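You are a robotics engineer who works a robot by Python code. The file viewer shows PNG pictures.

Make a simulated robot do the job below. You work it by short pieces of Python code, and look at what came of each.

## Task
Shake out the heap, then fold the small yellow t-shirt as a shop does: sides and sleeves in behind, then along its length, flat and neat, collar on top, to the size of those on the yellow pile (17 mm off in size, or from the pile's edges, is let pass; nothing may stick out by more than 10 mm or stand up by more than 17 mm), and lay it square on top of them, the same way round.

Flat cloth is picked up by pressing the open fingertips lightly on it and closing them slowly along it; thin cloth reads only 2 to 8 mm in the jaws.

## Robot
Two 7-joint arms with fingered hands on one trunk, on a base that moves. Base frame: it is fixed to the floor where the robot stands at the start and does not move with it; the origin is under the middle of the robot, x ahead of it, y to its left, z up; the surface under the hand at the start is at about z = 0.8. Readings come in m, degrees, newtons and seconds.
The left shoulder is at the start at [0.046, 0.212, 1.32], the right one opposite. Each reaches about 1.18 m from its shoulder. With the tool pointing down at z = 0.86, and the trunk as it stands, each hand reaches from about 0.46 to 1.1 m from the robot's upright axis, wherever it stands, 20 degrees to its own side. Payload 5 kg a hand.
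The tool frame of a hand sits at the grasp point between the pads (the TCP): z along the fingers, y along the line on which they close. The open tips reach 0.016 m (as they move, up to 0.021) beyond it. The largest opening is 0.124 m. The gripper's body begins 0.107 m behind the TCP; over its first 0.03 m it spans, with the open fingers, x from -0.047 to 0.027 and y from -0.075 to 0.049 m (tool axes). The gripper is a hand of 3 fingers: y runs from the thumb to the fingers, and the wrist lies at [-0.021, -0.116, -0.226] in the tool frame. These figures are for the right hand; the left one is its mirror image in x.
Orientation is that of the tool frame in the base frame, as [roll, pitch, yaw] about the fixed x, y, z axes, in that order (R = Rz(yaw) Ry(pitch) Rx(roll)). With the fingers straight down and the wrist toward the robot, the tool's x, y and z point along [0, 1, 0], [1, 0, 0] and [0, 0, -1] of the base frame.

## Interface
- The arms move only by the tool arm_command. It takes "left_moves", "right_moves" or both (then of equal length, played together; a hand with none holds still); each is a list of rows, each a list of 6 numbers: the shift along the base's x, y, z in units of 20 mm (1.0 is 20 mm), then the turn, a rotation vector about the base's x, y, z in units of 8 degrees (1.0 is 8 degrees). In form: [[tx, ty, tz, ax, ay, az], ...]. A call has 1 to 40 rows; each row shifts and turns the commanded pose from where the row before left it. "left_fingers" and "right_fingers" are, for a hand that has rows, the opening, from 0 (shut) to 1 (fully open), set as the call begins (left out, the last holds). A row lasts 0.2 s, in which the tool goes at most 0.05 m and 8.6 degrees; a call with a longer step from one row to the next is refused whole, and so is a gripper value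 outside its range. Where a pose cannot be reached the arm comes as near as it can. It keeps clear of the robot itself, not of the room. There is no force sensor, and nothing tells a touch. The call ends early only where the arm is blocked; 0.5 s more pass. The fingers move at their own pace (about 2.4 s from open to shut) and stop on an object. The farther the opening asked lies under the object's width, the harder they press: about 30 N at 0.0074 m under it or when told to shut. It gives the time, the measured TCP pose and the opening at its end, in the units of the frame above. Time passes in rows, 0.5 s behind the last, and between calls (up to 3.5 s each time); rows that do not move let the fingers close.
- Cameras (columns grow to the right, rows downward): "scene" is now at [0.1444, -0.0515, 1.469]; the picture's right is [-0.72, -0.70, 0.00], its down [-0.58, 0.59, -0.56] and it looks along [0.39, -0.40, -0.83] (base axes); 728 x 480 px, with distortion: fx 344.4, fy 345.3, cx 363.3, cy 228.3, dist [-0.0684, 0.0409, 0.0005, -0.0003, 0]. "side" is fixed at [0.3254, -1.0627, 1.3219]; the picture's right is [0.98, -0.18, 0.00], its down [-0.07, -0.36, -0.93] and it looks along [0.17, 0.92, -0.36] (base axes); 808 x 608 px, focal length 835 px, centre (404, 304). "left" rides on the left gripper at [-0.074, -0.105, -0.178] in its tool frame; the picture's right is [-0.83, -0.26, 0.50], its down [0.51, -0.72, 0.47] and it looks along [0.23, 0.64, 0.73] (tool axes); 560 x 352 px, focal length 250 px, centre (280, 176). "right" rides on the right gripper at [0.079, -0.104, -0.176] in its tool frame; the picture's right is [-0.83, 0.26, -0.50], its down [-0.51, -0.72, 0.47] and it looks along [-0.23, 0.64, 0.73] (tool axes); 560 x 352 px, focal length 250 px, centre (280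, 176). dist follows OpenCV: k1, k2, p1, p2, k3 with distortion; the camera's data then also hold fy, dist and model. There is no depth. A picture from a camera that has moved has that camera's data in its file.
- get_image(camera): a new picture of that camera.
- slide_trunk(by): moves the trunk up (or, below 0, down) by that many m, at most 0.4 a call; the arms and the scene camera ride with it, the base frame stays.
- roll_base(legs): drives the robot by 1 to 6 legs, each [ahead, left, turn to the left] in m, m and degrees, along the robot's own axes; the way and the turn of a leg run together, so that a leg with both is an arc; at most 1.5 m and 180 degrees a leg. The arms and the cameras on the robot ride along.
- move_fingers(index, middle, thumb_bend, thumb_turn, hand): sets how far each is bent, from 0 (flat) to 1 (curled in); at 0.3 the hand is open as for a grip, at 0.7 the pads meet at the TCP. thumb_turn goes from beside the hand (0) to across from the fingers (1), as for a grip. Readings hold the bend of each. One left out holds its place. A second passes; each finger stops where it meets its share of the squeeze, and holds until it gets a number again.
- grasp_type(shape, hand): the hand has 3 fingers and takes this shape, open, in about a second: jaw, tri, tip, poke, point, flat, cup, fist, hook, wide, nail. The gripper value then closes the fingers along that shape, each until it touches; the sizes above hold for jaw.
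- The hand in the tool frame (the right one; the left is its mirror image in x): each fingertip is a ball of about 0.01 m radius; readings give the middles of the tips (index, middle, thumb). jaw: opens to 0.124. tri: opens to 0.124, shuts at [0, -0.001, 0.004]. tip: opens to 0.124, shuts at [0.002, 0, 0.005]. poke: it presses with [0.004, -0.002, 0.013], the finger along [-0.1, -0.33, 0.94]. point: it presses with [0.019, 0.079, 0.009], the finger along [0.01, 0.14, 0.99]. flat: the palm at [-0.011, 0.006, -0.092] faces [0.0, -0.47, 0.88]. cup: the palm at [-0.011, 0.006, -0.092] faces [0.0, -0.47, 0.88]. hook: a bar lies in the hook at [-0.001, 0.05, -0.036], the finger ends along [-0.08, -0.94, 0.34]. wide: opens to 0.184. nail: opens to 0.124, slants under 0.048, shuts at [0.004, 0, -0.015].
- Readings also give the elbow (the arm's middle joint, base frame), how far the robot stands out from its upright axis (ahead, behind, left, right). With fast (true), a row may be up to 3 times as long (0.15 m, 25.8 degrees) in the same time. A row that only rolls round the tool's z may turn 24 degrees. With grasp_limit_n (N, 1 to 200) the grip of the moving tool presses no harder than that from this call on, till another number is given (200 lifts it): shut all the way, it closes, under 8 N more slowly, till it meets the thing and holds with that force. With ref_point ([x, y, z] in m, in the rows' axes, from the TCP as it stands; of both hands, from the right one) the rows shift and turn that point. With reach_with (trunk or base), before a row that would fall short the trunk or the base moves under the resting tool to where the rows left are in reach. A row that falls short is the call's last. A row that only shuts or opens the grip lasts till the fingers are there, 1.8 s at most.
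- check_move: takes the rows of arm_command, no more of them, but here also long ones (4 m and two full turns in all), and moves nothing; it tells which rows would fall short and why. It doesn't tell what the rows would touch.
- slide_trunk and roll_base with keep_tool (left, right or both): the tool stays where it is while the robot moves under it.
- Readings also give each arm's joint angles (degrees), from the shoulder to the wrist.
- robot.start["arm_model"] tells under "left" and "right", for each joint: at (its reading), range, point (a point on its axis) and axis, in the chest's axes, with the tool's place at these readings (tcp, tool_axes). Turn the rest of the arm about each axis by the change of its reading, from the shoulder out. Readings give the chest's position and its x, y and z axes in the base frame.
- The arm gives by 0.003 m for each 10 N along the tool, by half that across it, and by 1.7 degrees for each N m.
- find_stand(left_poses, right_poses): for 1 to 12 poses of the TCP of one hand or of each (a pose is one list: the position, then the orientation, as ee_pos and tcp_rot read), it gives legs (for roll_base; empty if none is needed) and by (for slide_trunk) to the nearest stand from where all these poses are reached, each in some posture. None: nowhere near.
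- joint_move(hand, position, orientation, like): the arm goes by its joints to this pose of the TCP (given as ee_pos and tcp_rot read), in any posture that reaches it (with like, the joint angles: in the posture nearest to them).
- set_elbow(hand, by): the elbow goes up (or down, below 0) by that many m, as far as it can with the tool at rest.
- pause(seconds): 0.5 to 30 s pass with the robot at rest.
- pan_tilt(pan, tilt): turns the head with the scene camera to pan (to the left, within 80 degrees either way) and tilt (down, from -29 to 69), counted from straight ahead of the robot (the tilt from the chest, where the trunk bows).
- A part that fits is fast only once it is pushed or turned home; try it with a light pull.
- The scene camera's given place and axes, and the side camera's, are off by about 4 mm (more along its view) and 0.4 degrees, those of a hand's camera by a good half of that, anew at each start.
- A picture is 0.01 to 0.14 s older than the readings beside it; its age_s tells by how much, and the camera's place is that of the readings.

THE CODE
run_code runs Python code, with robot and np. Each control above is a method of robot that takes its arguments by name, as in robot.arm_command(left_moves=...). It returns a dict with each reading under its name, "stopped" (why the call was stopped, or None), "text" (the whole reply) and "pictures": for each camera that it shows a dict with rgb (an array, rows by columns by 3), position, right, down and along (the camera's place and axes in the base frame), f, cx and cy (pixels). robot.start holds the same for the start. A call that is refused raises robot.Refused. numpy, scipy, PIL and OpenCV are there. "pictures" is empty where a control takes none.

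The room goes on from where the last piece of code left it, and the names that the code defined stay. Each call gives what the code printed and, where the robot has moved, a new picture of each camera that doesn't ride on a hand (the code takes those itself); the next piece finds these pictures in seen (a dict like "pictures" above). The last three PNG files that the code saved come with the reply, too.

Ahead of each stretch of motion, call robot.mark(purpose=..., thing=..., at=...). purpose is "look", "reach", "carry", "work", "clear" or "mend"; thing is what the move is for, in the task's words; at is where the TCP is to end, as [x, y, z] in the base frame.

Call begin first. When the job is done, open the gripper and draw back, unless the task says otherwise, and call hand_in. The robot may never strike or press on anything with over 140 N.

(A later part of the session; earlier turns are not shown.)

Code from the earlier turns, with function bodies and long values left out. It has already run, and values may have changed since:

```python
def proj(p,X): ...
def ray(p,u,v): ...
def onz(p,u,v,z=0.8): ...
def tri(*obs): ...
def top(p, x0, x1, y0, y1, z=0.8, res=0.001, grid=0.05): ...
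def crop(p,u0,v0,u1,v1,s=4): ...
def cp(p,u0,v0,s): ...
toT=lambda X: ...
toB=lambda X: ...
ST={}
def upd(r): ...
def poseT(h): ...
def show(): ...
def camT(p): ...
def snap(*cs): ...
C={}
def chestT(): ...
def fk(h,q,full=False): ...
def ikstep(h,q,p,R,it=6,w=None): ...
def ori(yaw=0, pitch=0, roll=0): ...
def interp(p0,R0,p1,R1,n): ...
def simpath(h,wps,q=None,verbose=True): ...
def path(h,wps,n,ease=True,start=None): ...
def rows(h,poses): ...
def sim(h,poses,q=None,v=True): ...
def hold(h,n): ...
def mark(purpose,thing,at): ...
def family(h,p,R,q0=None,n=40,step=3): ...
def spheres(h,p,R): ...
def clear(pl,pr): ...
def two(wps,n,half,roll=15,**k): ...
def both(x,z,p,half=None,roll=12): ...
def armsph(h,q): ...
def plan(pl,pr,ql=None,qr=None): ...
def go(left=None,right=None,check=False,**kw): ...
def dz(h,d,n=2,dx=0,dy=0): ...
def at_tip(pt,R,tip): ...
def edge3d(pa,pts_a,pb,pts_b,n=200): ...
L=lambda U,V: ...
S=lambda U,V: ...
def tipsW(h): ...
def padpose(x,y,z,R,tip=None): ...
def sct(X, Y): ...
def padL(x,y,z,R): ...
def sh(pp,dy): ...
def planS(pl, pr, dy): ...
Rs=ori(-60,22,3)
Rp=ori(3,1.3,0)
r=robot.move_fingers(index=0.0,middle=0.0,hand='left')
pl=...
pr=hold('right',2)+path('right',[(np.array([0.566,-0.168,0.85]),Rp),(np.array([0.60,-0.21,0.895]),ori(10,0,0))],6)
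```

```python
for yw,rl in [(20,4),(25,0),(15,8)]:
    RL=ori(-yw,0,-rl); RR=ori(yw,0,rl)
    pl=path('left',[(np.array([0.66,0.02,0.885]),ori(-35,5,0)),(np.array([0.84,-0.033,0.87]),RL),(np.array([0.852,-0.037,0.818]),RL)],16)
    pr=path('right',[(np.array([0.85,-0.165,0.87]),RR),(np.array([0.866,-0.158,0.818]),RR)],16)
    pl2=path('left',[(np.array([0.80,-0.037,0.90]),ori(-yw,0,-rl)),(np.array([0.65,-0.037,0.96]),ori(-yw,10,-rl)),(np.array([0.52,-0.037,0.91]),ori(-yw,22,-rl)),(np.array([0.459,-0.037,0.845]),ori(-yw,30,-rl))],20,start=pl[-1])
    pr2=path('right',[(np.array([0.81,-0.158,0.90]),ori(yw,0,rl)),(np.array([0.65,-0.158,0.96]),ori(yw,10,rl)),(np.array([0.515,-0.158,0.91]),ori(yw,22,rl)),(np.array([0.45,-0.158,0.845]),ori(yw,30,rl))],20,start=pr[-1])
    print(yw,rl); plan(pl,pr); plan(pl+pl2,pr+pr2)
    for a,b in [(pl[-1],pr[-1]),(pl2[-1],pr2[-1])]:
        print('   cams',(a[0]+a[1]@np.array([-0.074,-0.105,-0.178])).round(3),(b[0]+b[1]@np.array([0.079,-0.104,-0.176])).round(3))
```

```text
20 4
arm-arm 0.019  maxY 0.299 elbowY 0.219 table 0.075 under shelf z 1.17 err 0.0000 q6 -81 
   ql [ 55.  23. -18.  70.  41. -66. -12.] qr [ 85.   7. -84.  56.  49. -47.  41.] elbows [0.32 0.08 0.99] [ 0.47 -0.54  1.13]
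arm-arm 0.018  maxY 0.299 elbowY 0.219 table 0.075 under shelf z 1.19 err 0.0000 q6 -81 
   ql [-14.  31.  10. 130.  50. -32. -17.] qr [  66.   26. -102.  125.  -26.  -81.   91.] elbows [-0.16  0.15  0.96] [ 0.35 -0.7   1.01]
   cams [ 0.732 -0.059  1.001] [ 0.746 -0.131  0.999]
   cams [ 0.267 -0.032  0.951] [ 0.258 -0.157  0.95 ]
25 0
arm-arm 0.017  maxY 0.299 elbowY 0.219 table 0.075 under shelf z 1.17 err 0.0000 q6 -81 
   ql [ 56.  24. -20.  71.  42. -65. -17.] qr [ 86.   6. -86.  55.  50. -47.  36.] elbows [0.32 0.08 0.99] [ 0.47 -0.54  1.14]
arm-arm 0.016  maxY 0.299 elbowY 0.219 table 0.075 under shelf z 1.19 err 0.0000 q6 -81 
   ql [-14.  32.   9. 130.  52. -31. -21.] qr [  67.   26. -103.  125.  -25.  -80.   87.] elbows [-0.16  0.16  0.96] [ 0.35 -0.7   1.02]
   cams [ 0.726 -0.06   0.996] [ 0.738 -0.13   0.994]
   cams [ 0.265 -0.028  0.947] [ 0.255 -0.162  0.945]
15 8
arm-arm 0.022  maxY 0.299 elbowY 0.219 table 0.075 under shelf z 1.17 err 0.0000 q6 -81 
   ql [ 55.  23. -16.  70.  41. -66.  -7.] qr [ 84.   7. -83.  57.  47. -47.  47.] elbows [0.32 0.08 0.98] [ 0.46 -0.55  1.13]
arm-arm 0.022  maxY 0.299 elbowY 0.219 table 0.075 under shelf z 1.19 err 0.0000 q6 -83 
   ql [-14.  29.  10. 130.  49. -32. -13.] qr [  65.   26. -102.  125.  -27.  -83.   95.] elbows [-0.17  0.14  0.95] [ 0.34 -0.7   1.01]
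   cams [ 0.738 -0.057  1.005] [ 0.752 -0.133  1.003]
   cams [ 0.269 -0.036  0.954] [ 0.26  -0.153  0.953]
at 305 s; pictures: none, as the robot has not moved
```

```python
YW,RO=26,4
RL=ori(-YW,0,-RO); RR=ori(YW,0,RO)
mark('reach','hem of the yellow t-shirt',[0.852,-0.037,0.84])
pl=path('left',[(np.array([0.60,0.04,0.875]),ori(-45,8,0))],6)
pr=path('right',[(np.array([0.70,-0.20,0.895]),ori(18,0,2))],6)
go(left=pl,right=pr,rf=0.26)
r=robot.grasp_type(shape='jaw',hand='left'); upd(r)
pl=path('left',[(np.array([0.825,-0.028,0.872]),RL),(np.array([0.851,-0.037,0.843]),RL)],11)
pr=path('right',[(np.array([0.845,-0.168,0.872]),RR),(np.array([0.865,-0.158,0.843]),RR)],11)
plan(pl,pr)
go(left=pl,right=pr,lf=0.26)
print(tipsW('left'),tipsW('right'))
snap('scene','side','right','left')
crop(C['right'],160,120,400,330,4).save('a.png')
crop(C['left'],160,120,400,330,4).save('b.png')
crop(C['side'],600,400,808,580,5).save('c.png')
```

```text
left meas-cmd mm [ 2.3 -0.3 -1.9] deg [ 0.4 -0.1  0.1] tips [[-0.0161, 0.1187, -0.0308], [0.0149, 0.1316, -0.0238], [-0.0503, 0.0691, -0.0569]] bend [0.0, 0.0, 0.7, 0.0]
right meas-cmd mm [ 0.   0.3 -1.8] deg [ 0.2  0.4 -0.1] tips [[0.008, 0.0234, 0.0044], [-0.0146, 0.0247, 0.0043], [0.0002, -0.0243, 0.0027]] bend [0.62, 0.61, 0.6, 1.0]
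t 306.9 stopped None base [-0.1218, -0.2869, -19.8] chest [ 0.0069 -0.3109  1.3262]
left p [0.6023 0.0397 0.8731] y [ 0.7  -0.7   0.14] z [ 0.1  -0.09 -0.99] gap 0.0512 elbow [0.09  0.223 0.969] q [23.2, 42.2, 0.4, 107.9, 68.4, -69.6, -33.4]
right p [ 0.7    -0.1997  0.8932] y [ 0.95  0.31 -0.01] z [-0.02  0.04 -1.  ] gap 0.0325 elbow [ 0.446 -0.678  1.147] q [85.9, 23.2, -85.7, 97.4, 37.5, -67.1, 63.8]
arm-arm 0.044  maxY 0.281 elbowY 0.216 table 0.123 under shelf z 1.17 err 0.0000 q6 -73 
   ql [ 57.  24. -18.  70.  46. -69. -18.] qr [ 87.   8. -85.  58.  55. -46.  33.] elbows [0.33 0.09 1.  ] [ 0.47 -0.55  1.15]
left meas-cmd mm [ 1.6 -1.  -0.8] deg [ 0.1 -0.   0.2] tips [[-0.009, 0.0262, 0.0049], [0.0151, 0.0244, 0.0048], [0.0002, -0.0271, 0.0039]] bend [0.6, 0.6, 0.61, 1.0]
right meas-cmd mm [ 0.2  0.2 -0.7] deg [ 0.   0.2 -0.2] tips [[0.008, 0.0252, 0.005], [-0.0154, 0.0262, 0.0056], [0.0001, -0.027, 0.0029]] bend [0.6, 0.59, 0.59, 1.0]
t 310.5 stopped None base [-0.1217, -0.2869, -19.8] chest [ 0.0069 -0.3109  1.3267]
left p [ 0.8526 -0.038   0.8422] y [ 0.9  -0.44 -0.  ] z [-0.03 -0.06 -1.  ] gap 0.0304 elbow [0.327 0.085 0.997] q [57.2, 24.0, -18.1, 70.2, 45.5, -68.7, -18.0]
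right p [ 0.8652 -0.1578  0.8423] y [ 0.9   0.44 -0.  ] z [-0.03  0.06 -1.  ] gap 0.0325 elbow [ 0.472 -0.552  1.146] q [86.8, 7.8, -83.6, 57.3, 54.7, -46.6, 32.5]
[[ 0.8721 -0.0578  0.8379]
 [ 0.881  -0.0354  0.8364]
 [ 0.8282 -0.0263  0.8383]] [[ 0.8843 -0.1394  0.8378]
 [ 0.8953 -0.1599  0.8355]
 [ 0.8408 -0.1693  0.8395]]
at 310 s; pictures: scene, side, a.png, b.png, c.png
```

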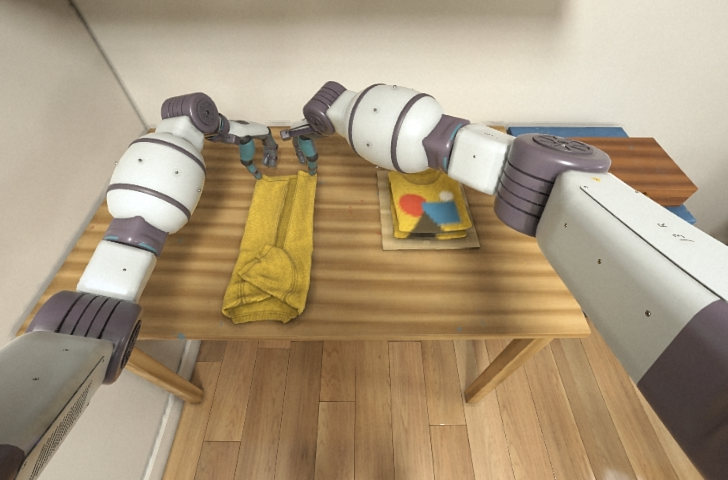

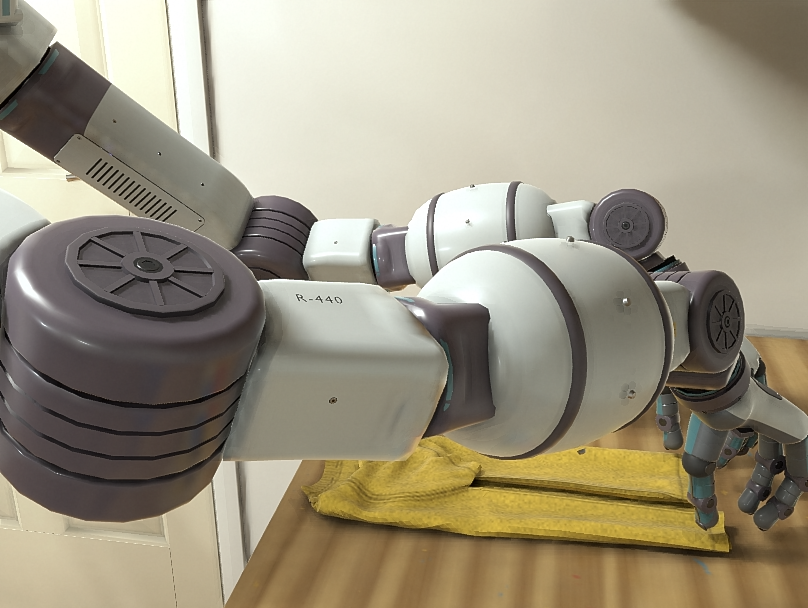

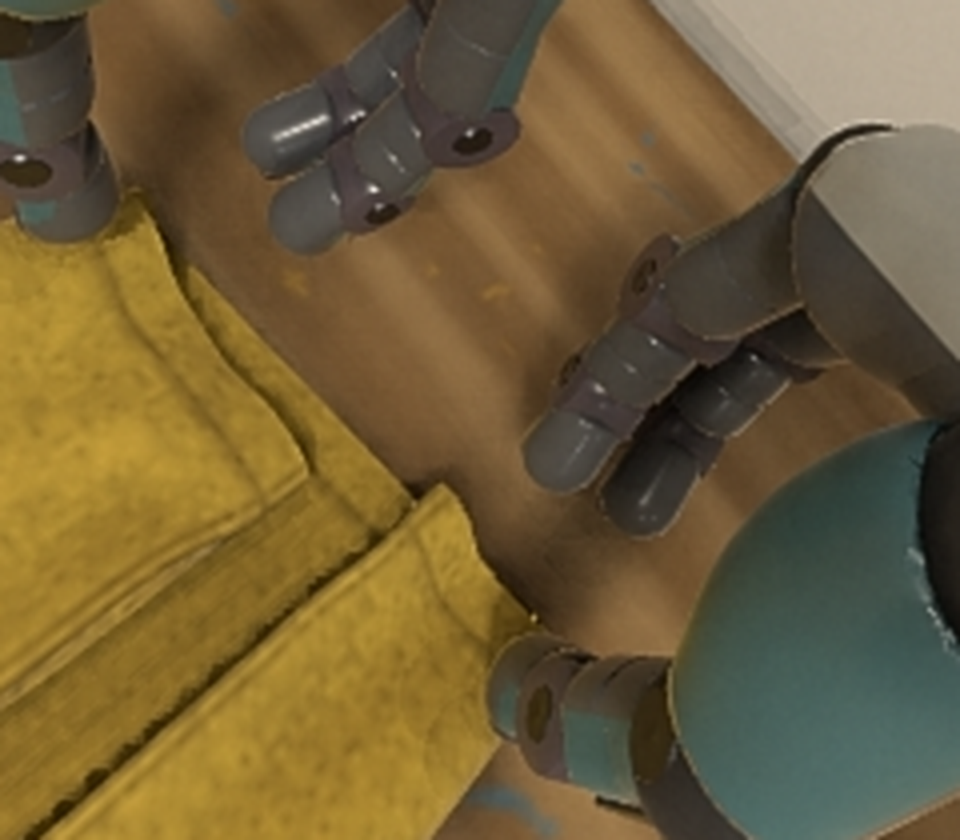

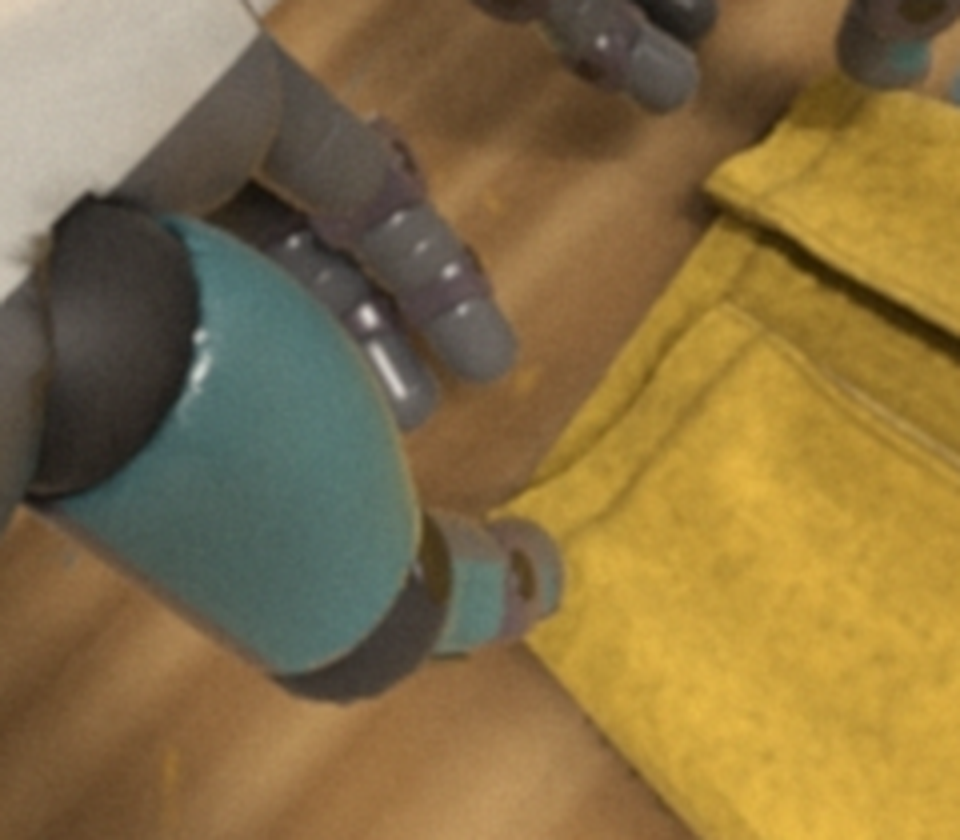

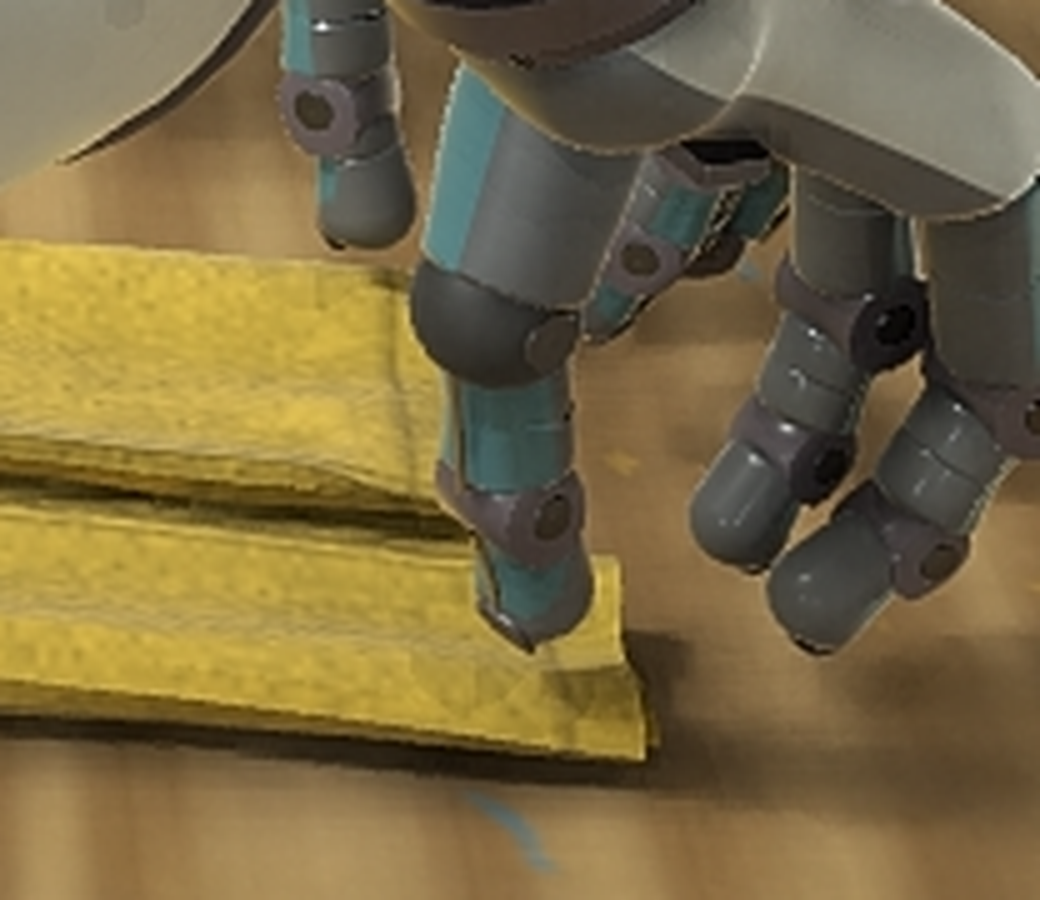

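```python
rc=cp(C['right'],160,120,4); lc=cp(C['left'],160,120,4); sd=cp(C['side'],600,400,5)
for nm,obs in [('Lflap corner',[rc(305,465),lc(722,303)]),('Rflap corner',[rc(440,485),lc(706,188),sd(618,560)]),('Lfold top',[rc(138,195),lc(492,515)]),('Rfold',[lc(825,82),sd(645,720)])]:
    p,e=tri(*obs); print(nm,p.round(4),[np.round(x,1).tolist() for x in e])
for u,v in [(195,268),(300,380),(410,495)]:
    print('body hem R cam',onz(C['right'],160+u/4,120+v/4,0.803).round(4))
for u,v in [(545,462),(620,355),(718,215)]:
    print('body hem L cam',onz(C['left'],160+u/4,120+v/4,0.803).round(4))
print('L edge',onz(C['left'],160+530/4,120+645/4,0.806).round(4),onz(C['left'],160+690/4,120+830/4,0.806).round(4))
print('R edge',onz(C['right'],160+495/4,120+755/4,0.806).round(4),onz(C['right'],160+435/4,120+835/4,0.806).round(4))
```

```text
Lflap corner [ 0.8398 -0.1009  0.8195] [[1.3, -1.6], [1.8, 1.0]]
Rflap corner [ 0.8693 -0.1259  0.8112] [[2.5, -1.6], [1.2, 1.5], [-1.0, 0.0]]
Lfold top [ 0.8431 -0.0294  0.8326] [[0.9, -0.9], [1.1, 0.7]]
Rfold [ 0.8681 -0.1715  0.806 ] [[0.2, 0.1], [0.3, -0.2]]
body hem R cam [ 0.8564 -0.0426  0.803 ]
body hem R cam [ 0.8591 -0.0827  0.803 ]
body hem R cam [ 0.8622 -0.1229  0.803 ]
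body hem L cam [ 0.8593 -0.0448  0.803 ]
body hem L cam [ 0.8629 -0.0782  0.803 ]
body hem L cam [ 0.8679 -0.1244  0.803 ]
L edge [ 0.83  -0.012  0.806] [ 0.7804 -0.0112  0.806 ]
R edge [ 0.8354 -0.1784  0.806 ] [ 0.8142 -0.1789  0.806 ]
at 310 s; pictures: none, as the robot has not moved
```

```python
RL=ori(-YW,-2.5,-3); RR=ori(YW,0,3)
mark('reach','hem of the yellow t-shirt',[0.848,-0.037,0.816])
pl=path('left',[(np.array([0.847,-0.036,0.8155]),RL)],4)
pr=path('right',[(np.array([0.864,-0.155,0.8175]),RR)],4)
go(left=pl,right=pr)
print(tipsW('left'),tipsW('right'))
snap('side','right','left')
crop(C['right'],160,120,400,330,4).save('a.png')
crop(C['left'],160,120,400,330,4).save('b.png')
crop(C['side'],600,400,808,580,5).save('c.png')
```

```text
left meas-cmd mm [ 1.4 -0.7  0.3] deg [ 0.3 -0.3  0.2] tips [[-0.009, 0.0262, 0.0049], [0.0151, 0.0244, 0.0048], [0.0007, -0.026, 0.0037]] bend [0.6, 0.6, 0.6, 1.0]
right meas-cmd mm [-0.5  0.2  0.1] deg [ 0.4  0.2 -0.2] tips [[0.008, 0.0252, 0.005], [-0.0154, 0.0262, 0.0056], [0.0001, -0.027, 0.0029]] bend [0.6, 0.59, 0.59, 1.0]
t 311.9 stopped None base [-0.1218, -0.2869, -19.8] chest [ 0.0059 -0.3112  1.3267]
left p [ 0.8484 -0.0367  0.8158] y [ 0.9  -0.43 -0.04] z [-0.06 -0.02 -1.  ] gap 0.0307 elbow [0.329 0.08  0.995] q [57.2, 23.5, -19.5, 68.0, 43.7, -68.2, -18.3]
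right p [ 0.8635 -0.1548  0.8176] y [0.9  0.44 0.  ] z [-0.03  0.05 -1.  ] gap 0.0328 elbow [ 0.469 -0.542  1.138] q [85.9, 6.5, -85.3, 55.0, 53.7, -44.5, 33.0]
[[ 0.8678 -0.0563  0.8102]
 [ 0.8766 -0.0338  0.8093]
 [ 0.8251 -0.0248  0.8132]] [[ 0.8826 -0.1363  0.8131]
 [ 0.8936 -0.1569  0.8111]
 [ 0.839  -0.1663  0.8147]]
at 312 s; pictures: scene, side, a.png, b.png, c.png
```

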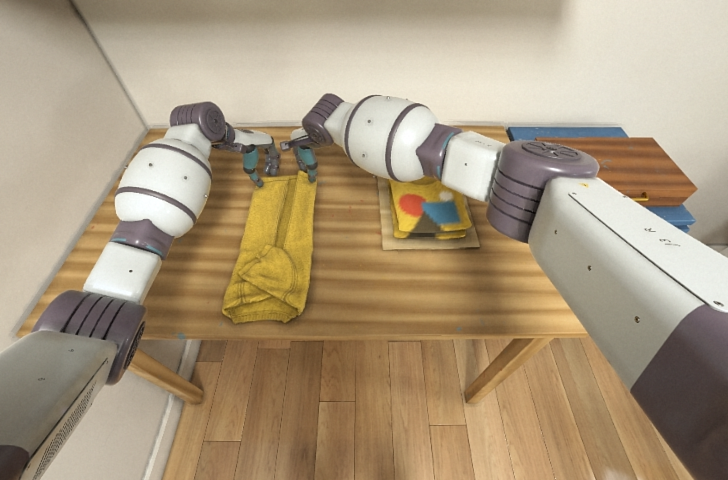

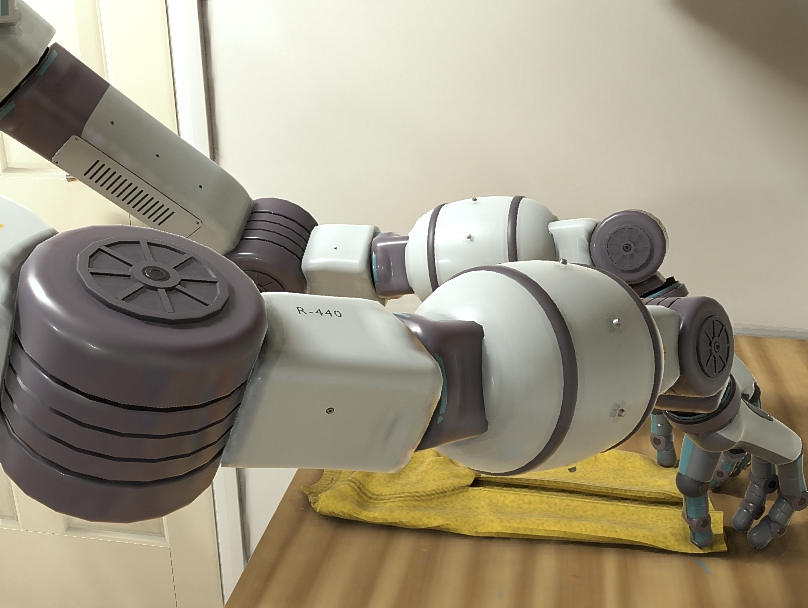

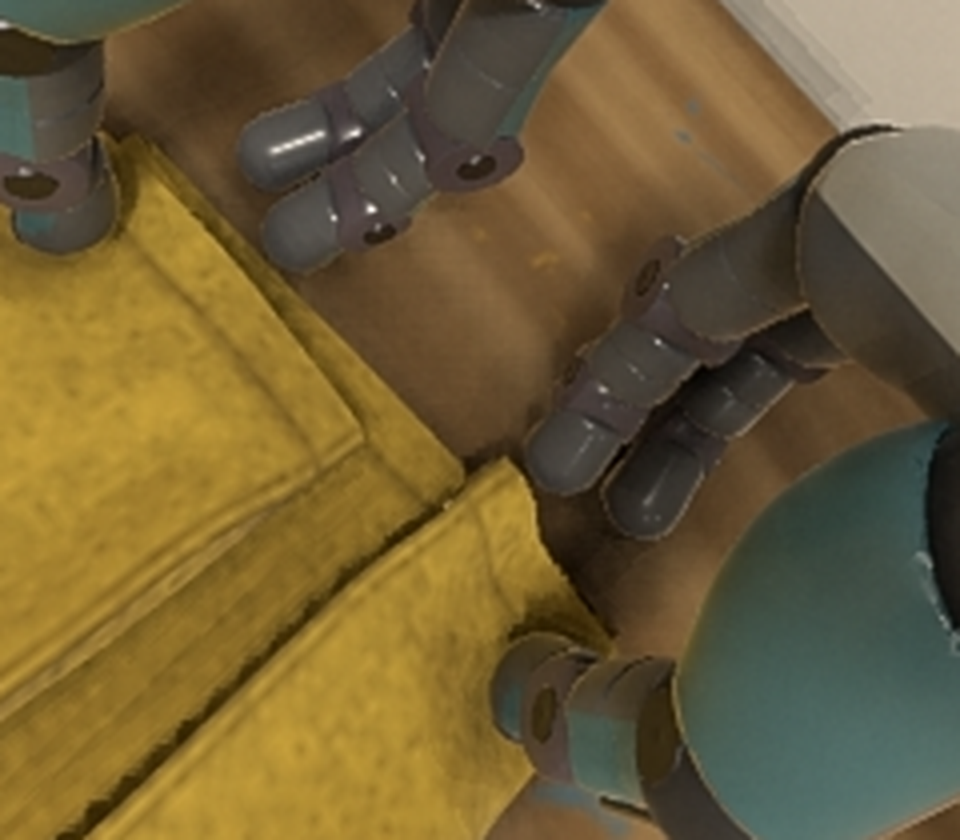

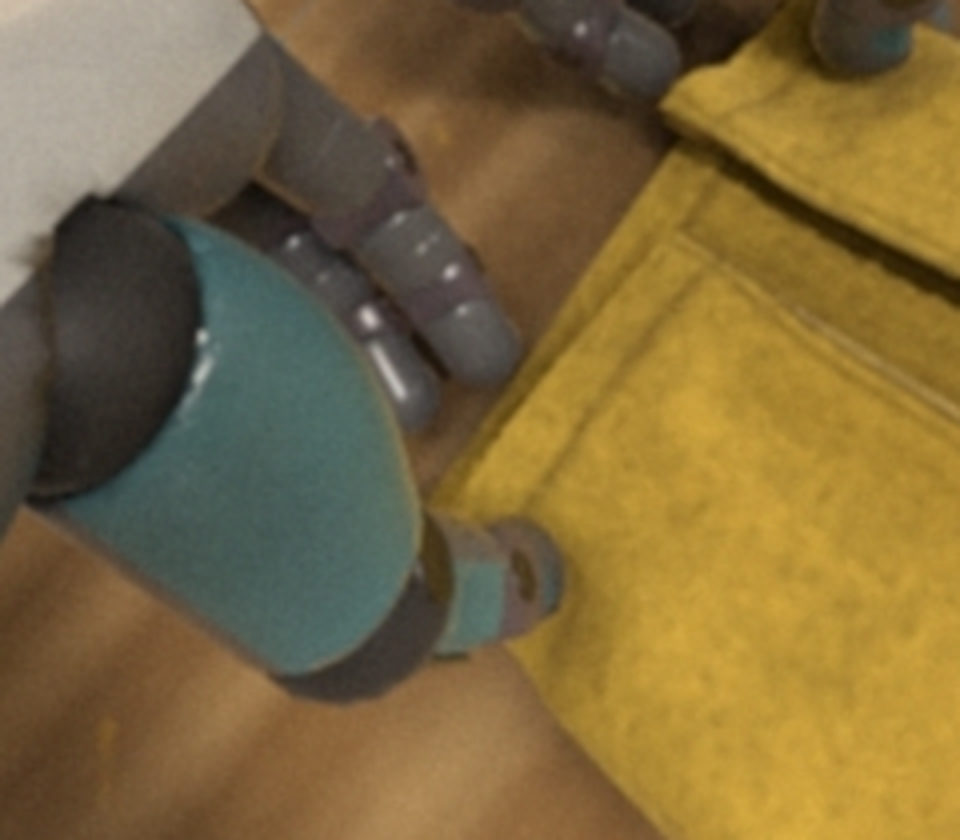

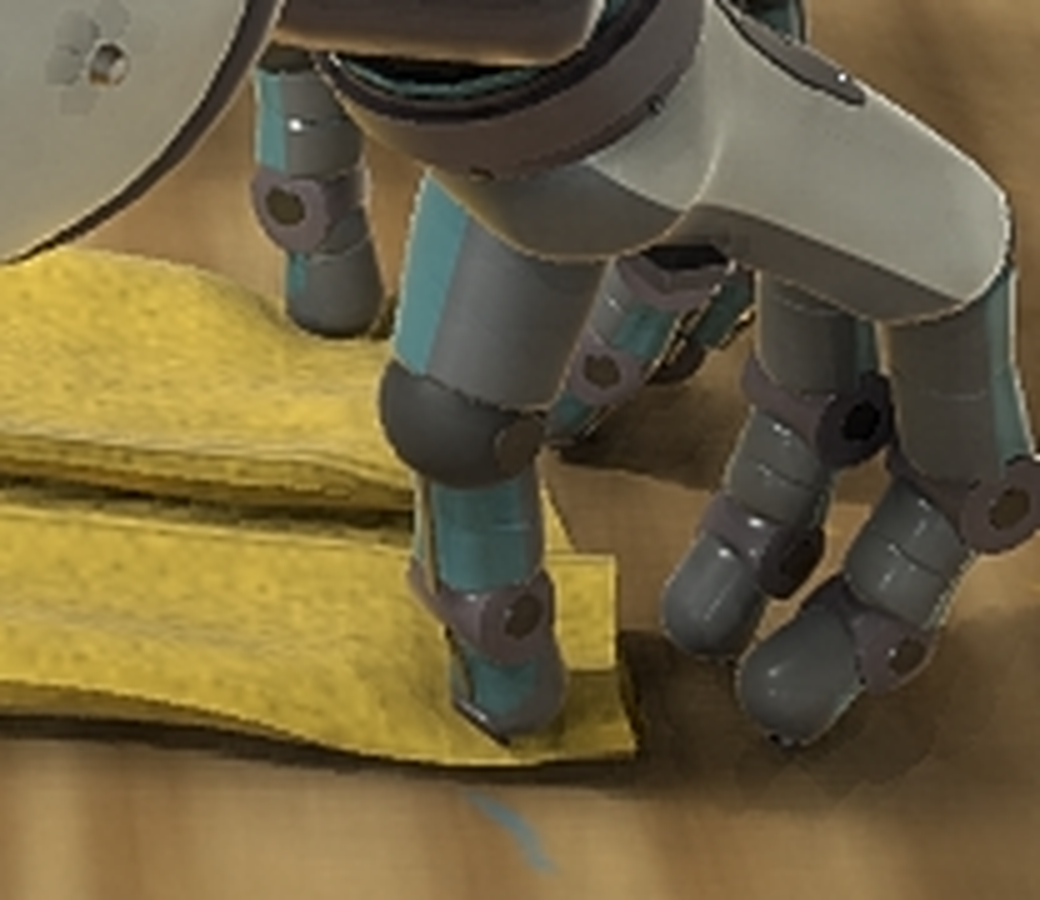

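```python
c,s=np.cos(np.radians(YW)),np.sin(np.radians(YW))
pl=path('left',[(np.array([0.847-0.011*c,-0.036+0.011*s,0.8145]),RL)],3,ease=False); pl=pl+[pl[-1]]*3
pr=path('right',[(np.array([0.864-0.011*c,-0.155-0.011*s,0.8162]),RR)],3,ease=False); pr=pr+[pr[-1]]*3
go(left=pl,right=pr,lf=0.0,rf=0.0)
print(tipsW('left'),tipsW('right'))
mark('work','hem of the yellow t-shirt',[0.825,-0.031,0.86])
pl=path('left',[(np.array([0.826,-0.031,0.858]),RL)],4)
pr=path('right',[(np.array([0.842,-0.160,0.860]),RR)],4)
go(left=pl,right=pr)
snap('side','right','left')
crop(C['right'],100,60,400,350,3).save('a.png')
crop(C['left'],160,60,460,350,3).save('b.png')
crop(C['side'],600,400,808,580,5).save('c.png')
```

```text
left meas-cmd mm [ 1.1 -1.2  1.9] deg [ 0.3 -0.3  0.2] tips [[-0.0096, 0.0046, 0.0048], [0.0147, 0.0049, 0.0045], [-0.0004, -0.0146, 0.0043]] bend [0.7, 0.71, 0.7, 1.0]
right meas-cmd mm [-0.8  0.1  2. ] deg [ 0.4  0.2 -0.2] tips [[0.0077, 0.004, 0.0051], [-0.0158, 0.0048, 0.0063], [-0.0003, -0.0133, 0.0042]] bend [0.7, 0.71, 0.7, 1.0]
t 313.6 stopped None base [-0.1218, -0.2869, -19.8] chest [ 0.005  -0.3113  1.3267]
left p [ 0.8382 -0.0324  0.8164] y [ 0.9  -0.43 -0.04] z [-0.06 -0.02 -1.  ] gap 0.0 elbow [0.321 0.087 0.991] q [55.9, 24.3, -19.2, 70.0, 44.0, -68.7, -17.8]
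right p [ 0.8533 -0.1597  0.8182] y [0.9  0.44 0.  ] z [-0.03  0.05 -1.  ] gap 0.0 elbow [ 0.468 -0.554  1.136] q [85.6, 8.1, -85.3, 58.0, 52.4, -45.4, 34.8]
[[ 0.8379 -0.0431  0.8119]
 [ 0.8487 -0.0214  0.811 ]
 [ 0.8247 -0.0265  0.8127]] [[ 0.8535 -0.1507  0.8136]
 [ 0.8644 -0.1715  0.811 ]
 [ 0.8414 -0.1655  0.814 ]]
left meas-cmd mm [ 1.  -0.5 -1. ] deg [ 0.3 -0.4  0.2] tips [[-0.0083, 0.0023, 0.0047], [0.0152, 0.0027, 0.0048], [0.0019, -0.0095, 0.003]] bend [0.71, 0.71, 0.7, 1.0]
right meas-cmd mm [-0.   0.4 -1.1] deg [ 0.3  0.  -0.2] tips [[0.0088, 0.0051, 0.0051], [-0.0148, 0.0024, 0.0036], [-0.0009, -0.0064, 0.0016]] bend [0.71, 0.72, 0.72, 1.0]
t 315.2 stopped None base [-0.1218, -0.2869, -19.8] chest [ 0.0063 -0.311   1.3266]
left p [ 0.827  -0.0315  0.857 ] y [ 0.9  -0.43 -0.04] z [-0.06 -0.02 -1.  ] gap 0.0 elbow [0.316 0.1   0.994] q [55.7, 26.0, -18.5, 75.8, 44.3, -73.0, -14.9]
right p [ 0.842  -0.1596  0.8589] y [0.9  0.44 0.  ] z [-0.02  0.05 -1.  ] gap 0.0 elbow [ 0.472 -0.577  1.154] q [87.8, 10.8, -85.3, 64.9, 51.8, -49.1, 38.4]
at 315 s; pictures: scene, side, a.png, b.png, c.png
```

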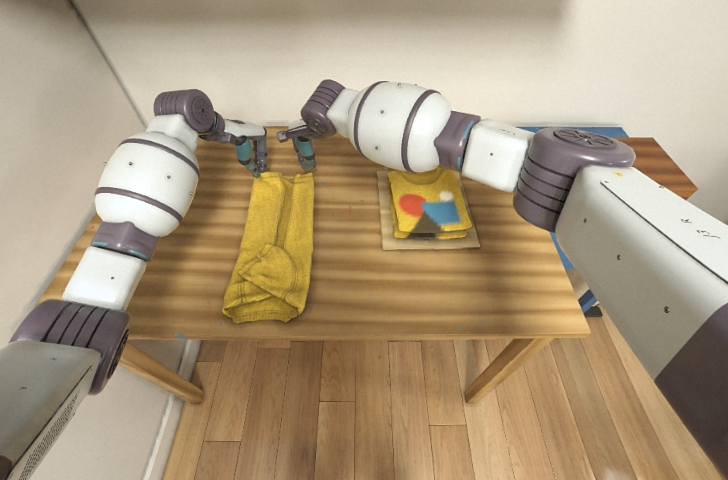

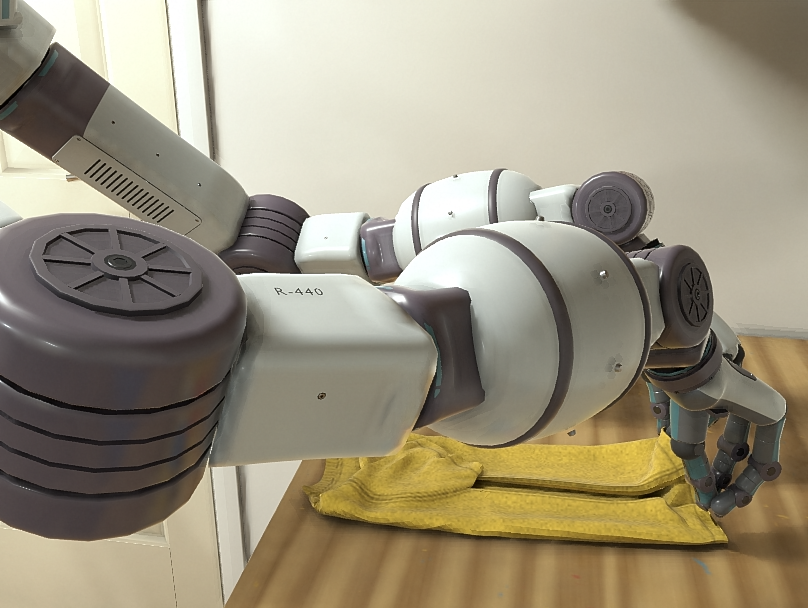

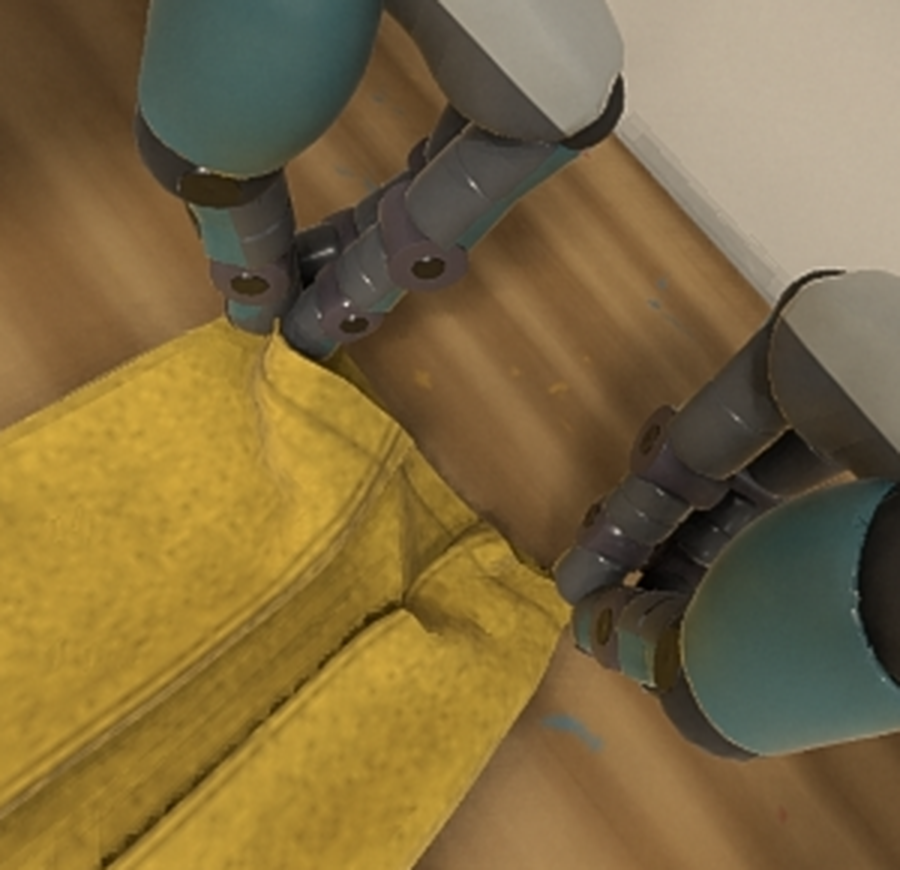

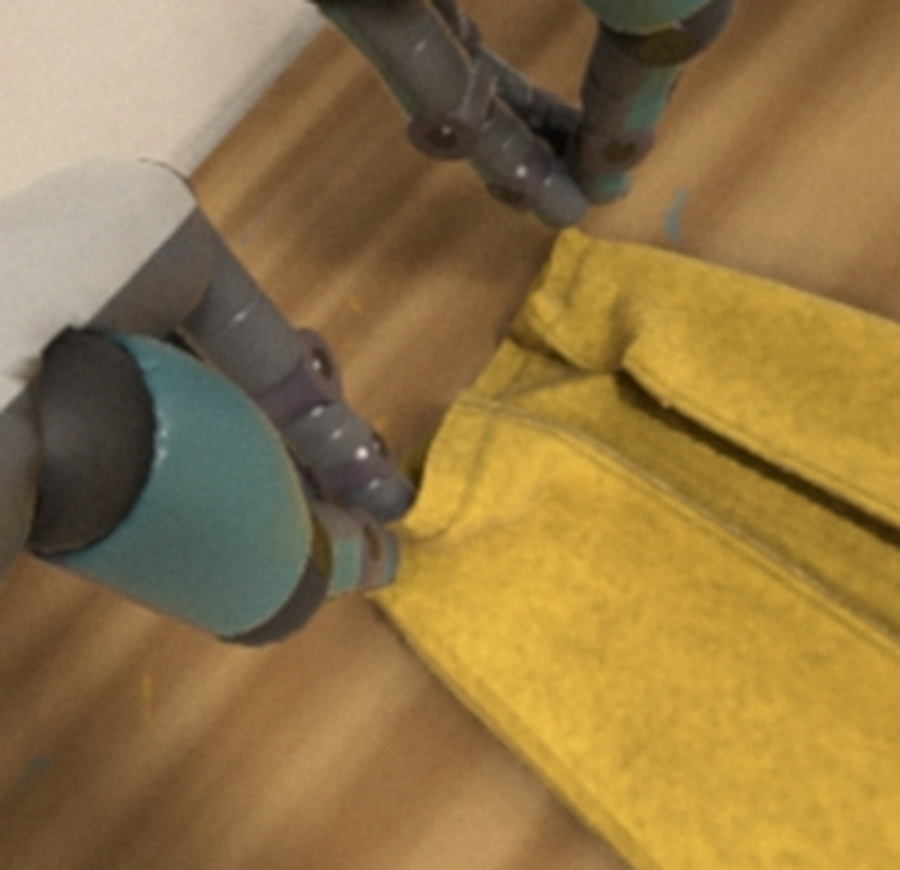

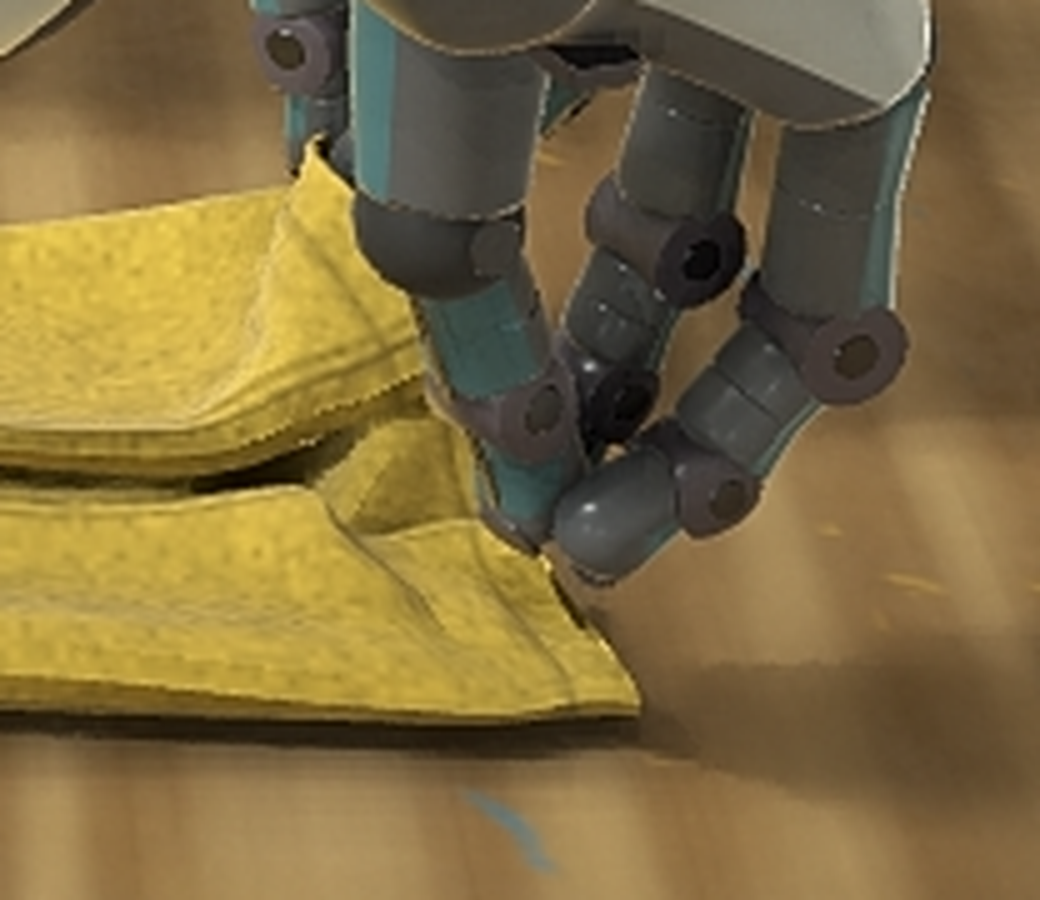

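```python
snap('scene')
rc=cp(C['right'],100,60,3); lc=cp(C['left'],160,60,3); sd=cp(C['side'],600,400,5)
for nm,obs in [('R corner',[lc(570,230),sd(640,712)]),('R stitch',[lc(590,240),sd(575,700)]),('R flap kink',[rc(408,608),lc(625,362),sd(315,488)]),
  ('Lflap corner',[rc(408,440),lc(462,395)]),('L pinch',[rc(275,332),lc(402,525),sd(316,140)])]:
    p,e=tri(*obs); print(nm,p.round(4),[np.round(x,1).tolist() for x in e])
crop(C['right'],200,180,330,290,8).save('a.png')
crop(C['left'],280,110,400,220,8).save('b.png')
crop(C['scene'],245,155,330,205,12).save('c.png')
```

```text
R corner [ 0.8688 -0.1656  0.8037] [[0.4, 0.3], [0.6, -0.3]]
R stitch [ 0.8573 -0.1646  0.8047] [[1.0, 0.6], [1.3, -0.6]]
R flap kink [ 0.8088 -0.1229  0.8199] [[1.8, -0.7], [0.5, 1.0], [-0.7, -0.1]]
Lflap corner [ 0.8369 -0.0815  0.8367] [[1.4, -1.5], [1.7, 1.1]]
L pinch [ 0.8151 -0.0371  0.8545] [[2.4, 0.2], [0.0, 1.6], [-0.7, -0.3]]
at 315 s; pictures: a.png, b.png, c.png
```

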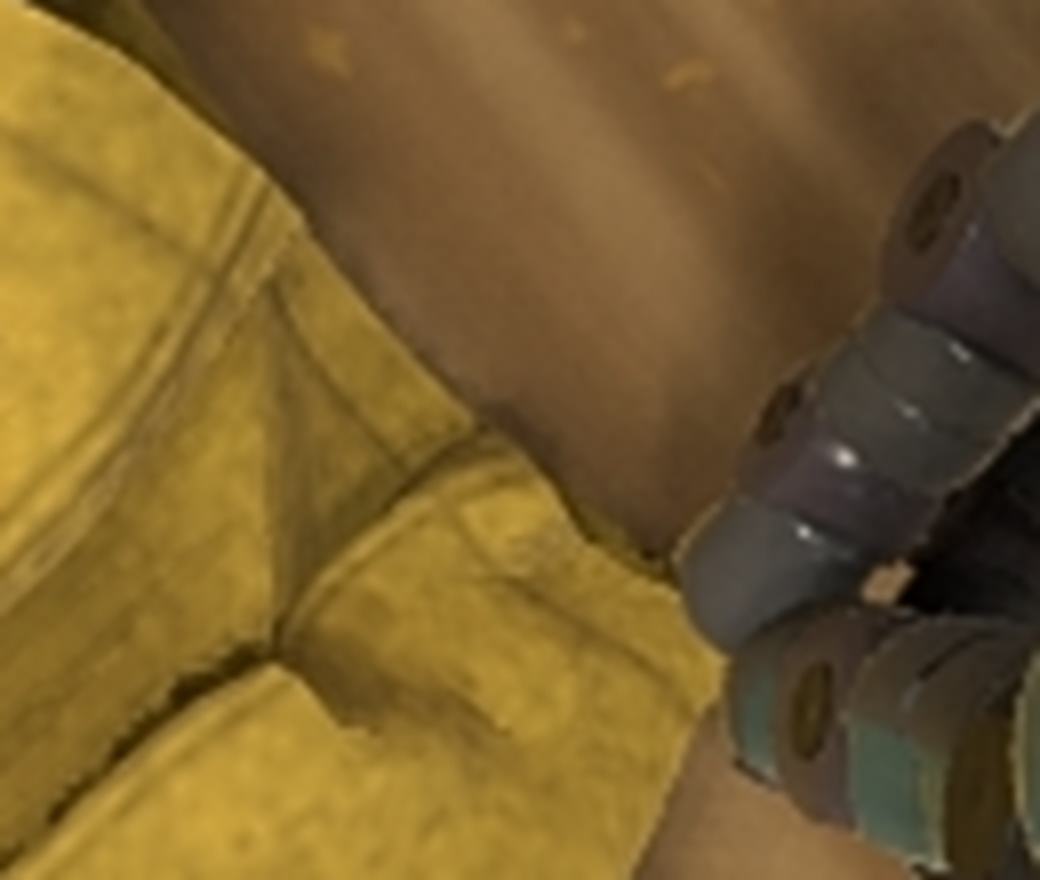

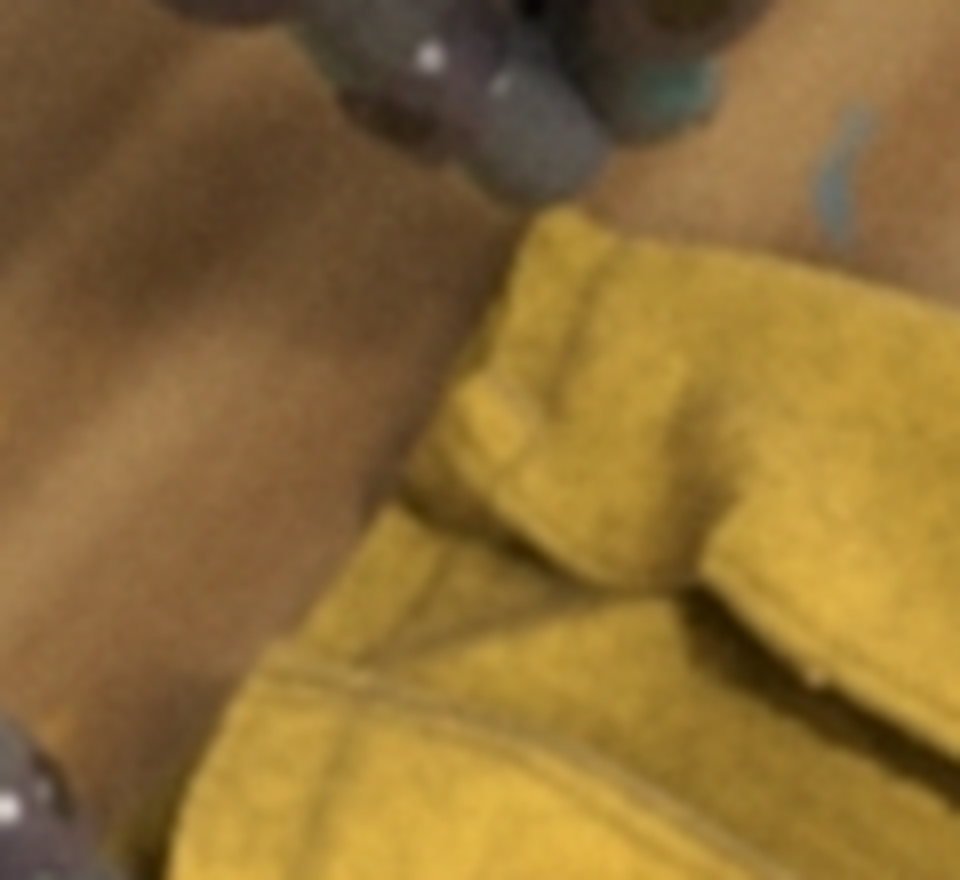

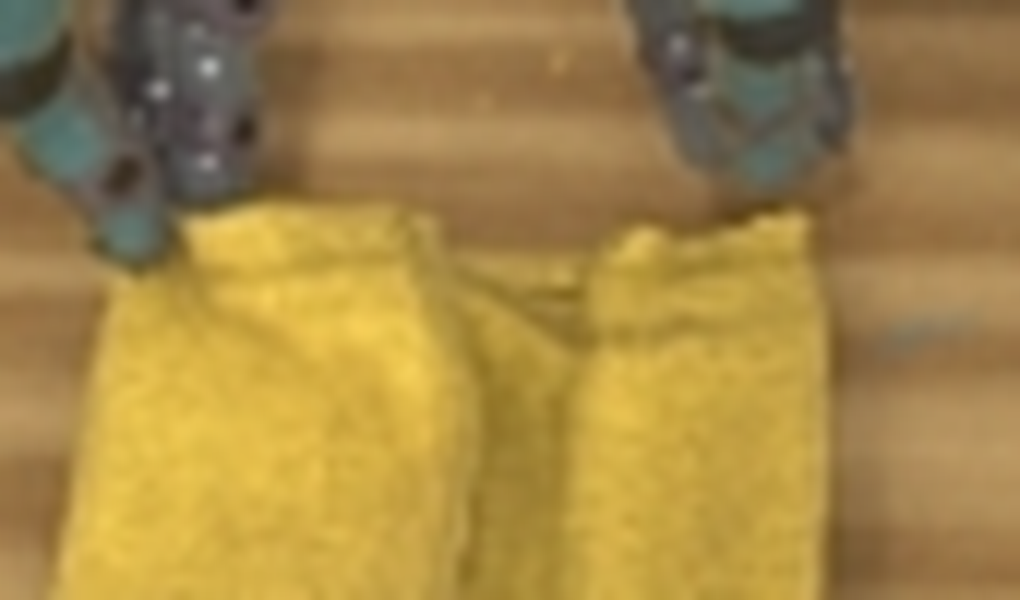

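```python
mark('mend','hem of the yellow t-shirt',[0.868,-0.15,0.85])
pl=path('left',[(np.array([0.812,-0.031,0.893]),RL)],5)
pr=path('right',[(np.array([0.862,-0.152,0.862]),ori(20,-10,0))],5)
plan(pl,pr)
go(left=pl,right=pr,rf=0.3)
snap('scene','side','right','left')
crop(C['right'],100,60,400,350,3).save('a.png')
crop(C['left'],160,60,460,350,3).save('b.png')
crop(C['side'],600,400,808,580,5).save('c.png')
```

```text
arm-arm 0.033  maxY 0.177 elbowY 0.112 table 0.141 under shelf z 1.20 err 0.0000 q6 -77 
   ql [ 56.  28. -18.  81.  45. -77. -12.] qr [ 91.   1. -85.  49.  59. -58.  33.] elbows [0.31 0.11 1.  ] [ 0.48 -0.5   1.18]
left meas-cmd mm [ 1.8 -0.1 -1.2] deg [ 0.3 -0.4  0.2] tips [[-0.0083, 0.0023, 0.0047], [0.0152, 0.0027, 0.0048], [0.0019, -0.0095, 0.003]] bend [0.71, 0.71, 0.7, 1.0]
right meas-cmd mm [ 0.1  1.  -1.2] deg [ 0. -0. -0.] tips [[0.0085, 0.0278, 0.0056], [-0.0159, 0.0283, 0.005], [0.0005, -0.0299, 0.0045]] bend [0.58, 0.58, 0.59, 1.0]
t 316.9 stopped None base [-0.1218, -0.2869, -19.8] chest [ 0.0066 -0.3105  1.3266]
left p [ 0.8138 -0.0311  0.8918] y [ 0.9  -0.43 -0.04] z [-0.06 -0.02 -1.  ] gap 0.0 elbow [0.312 0.111 0.998] q [55.6, 27.4, -17.8, 80.8, 44.8, -76.7, -12.3]
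right p [ 0.8621 -0.151   0.8608] y [ 0.93  0.34 -0.17] z [-0.16 -0.06 -0.98] gap 0.0351 elbow [ 0.482 -0.498  1.176] q [90.6, 1.4, -84.7, 49.1, 58.7, -58.5, 33.1]
at 317 s; pictures: scene, side, a.png, b.png, c.png
```

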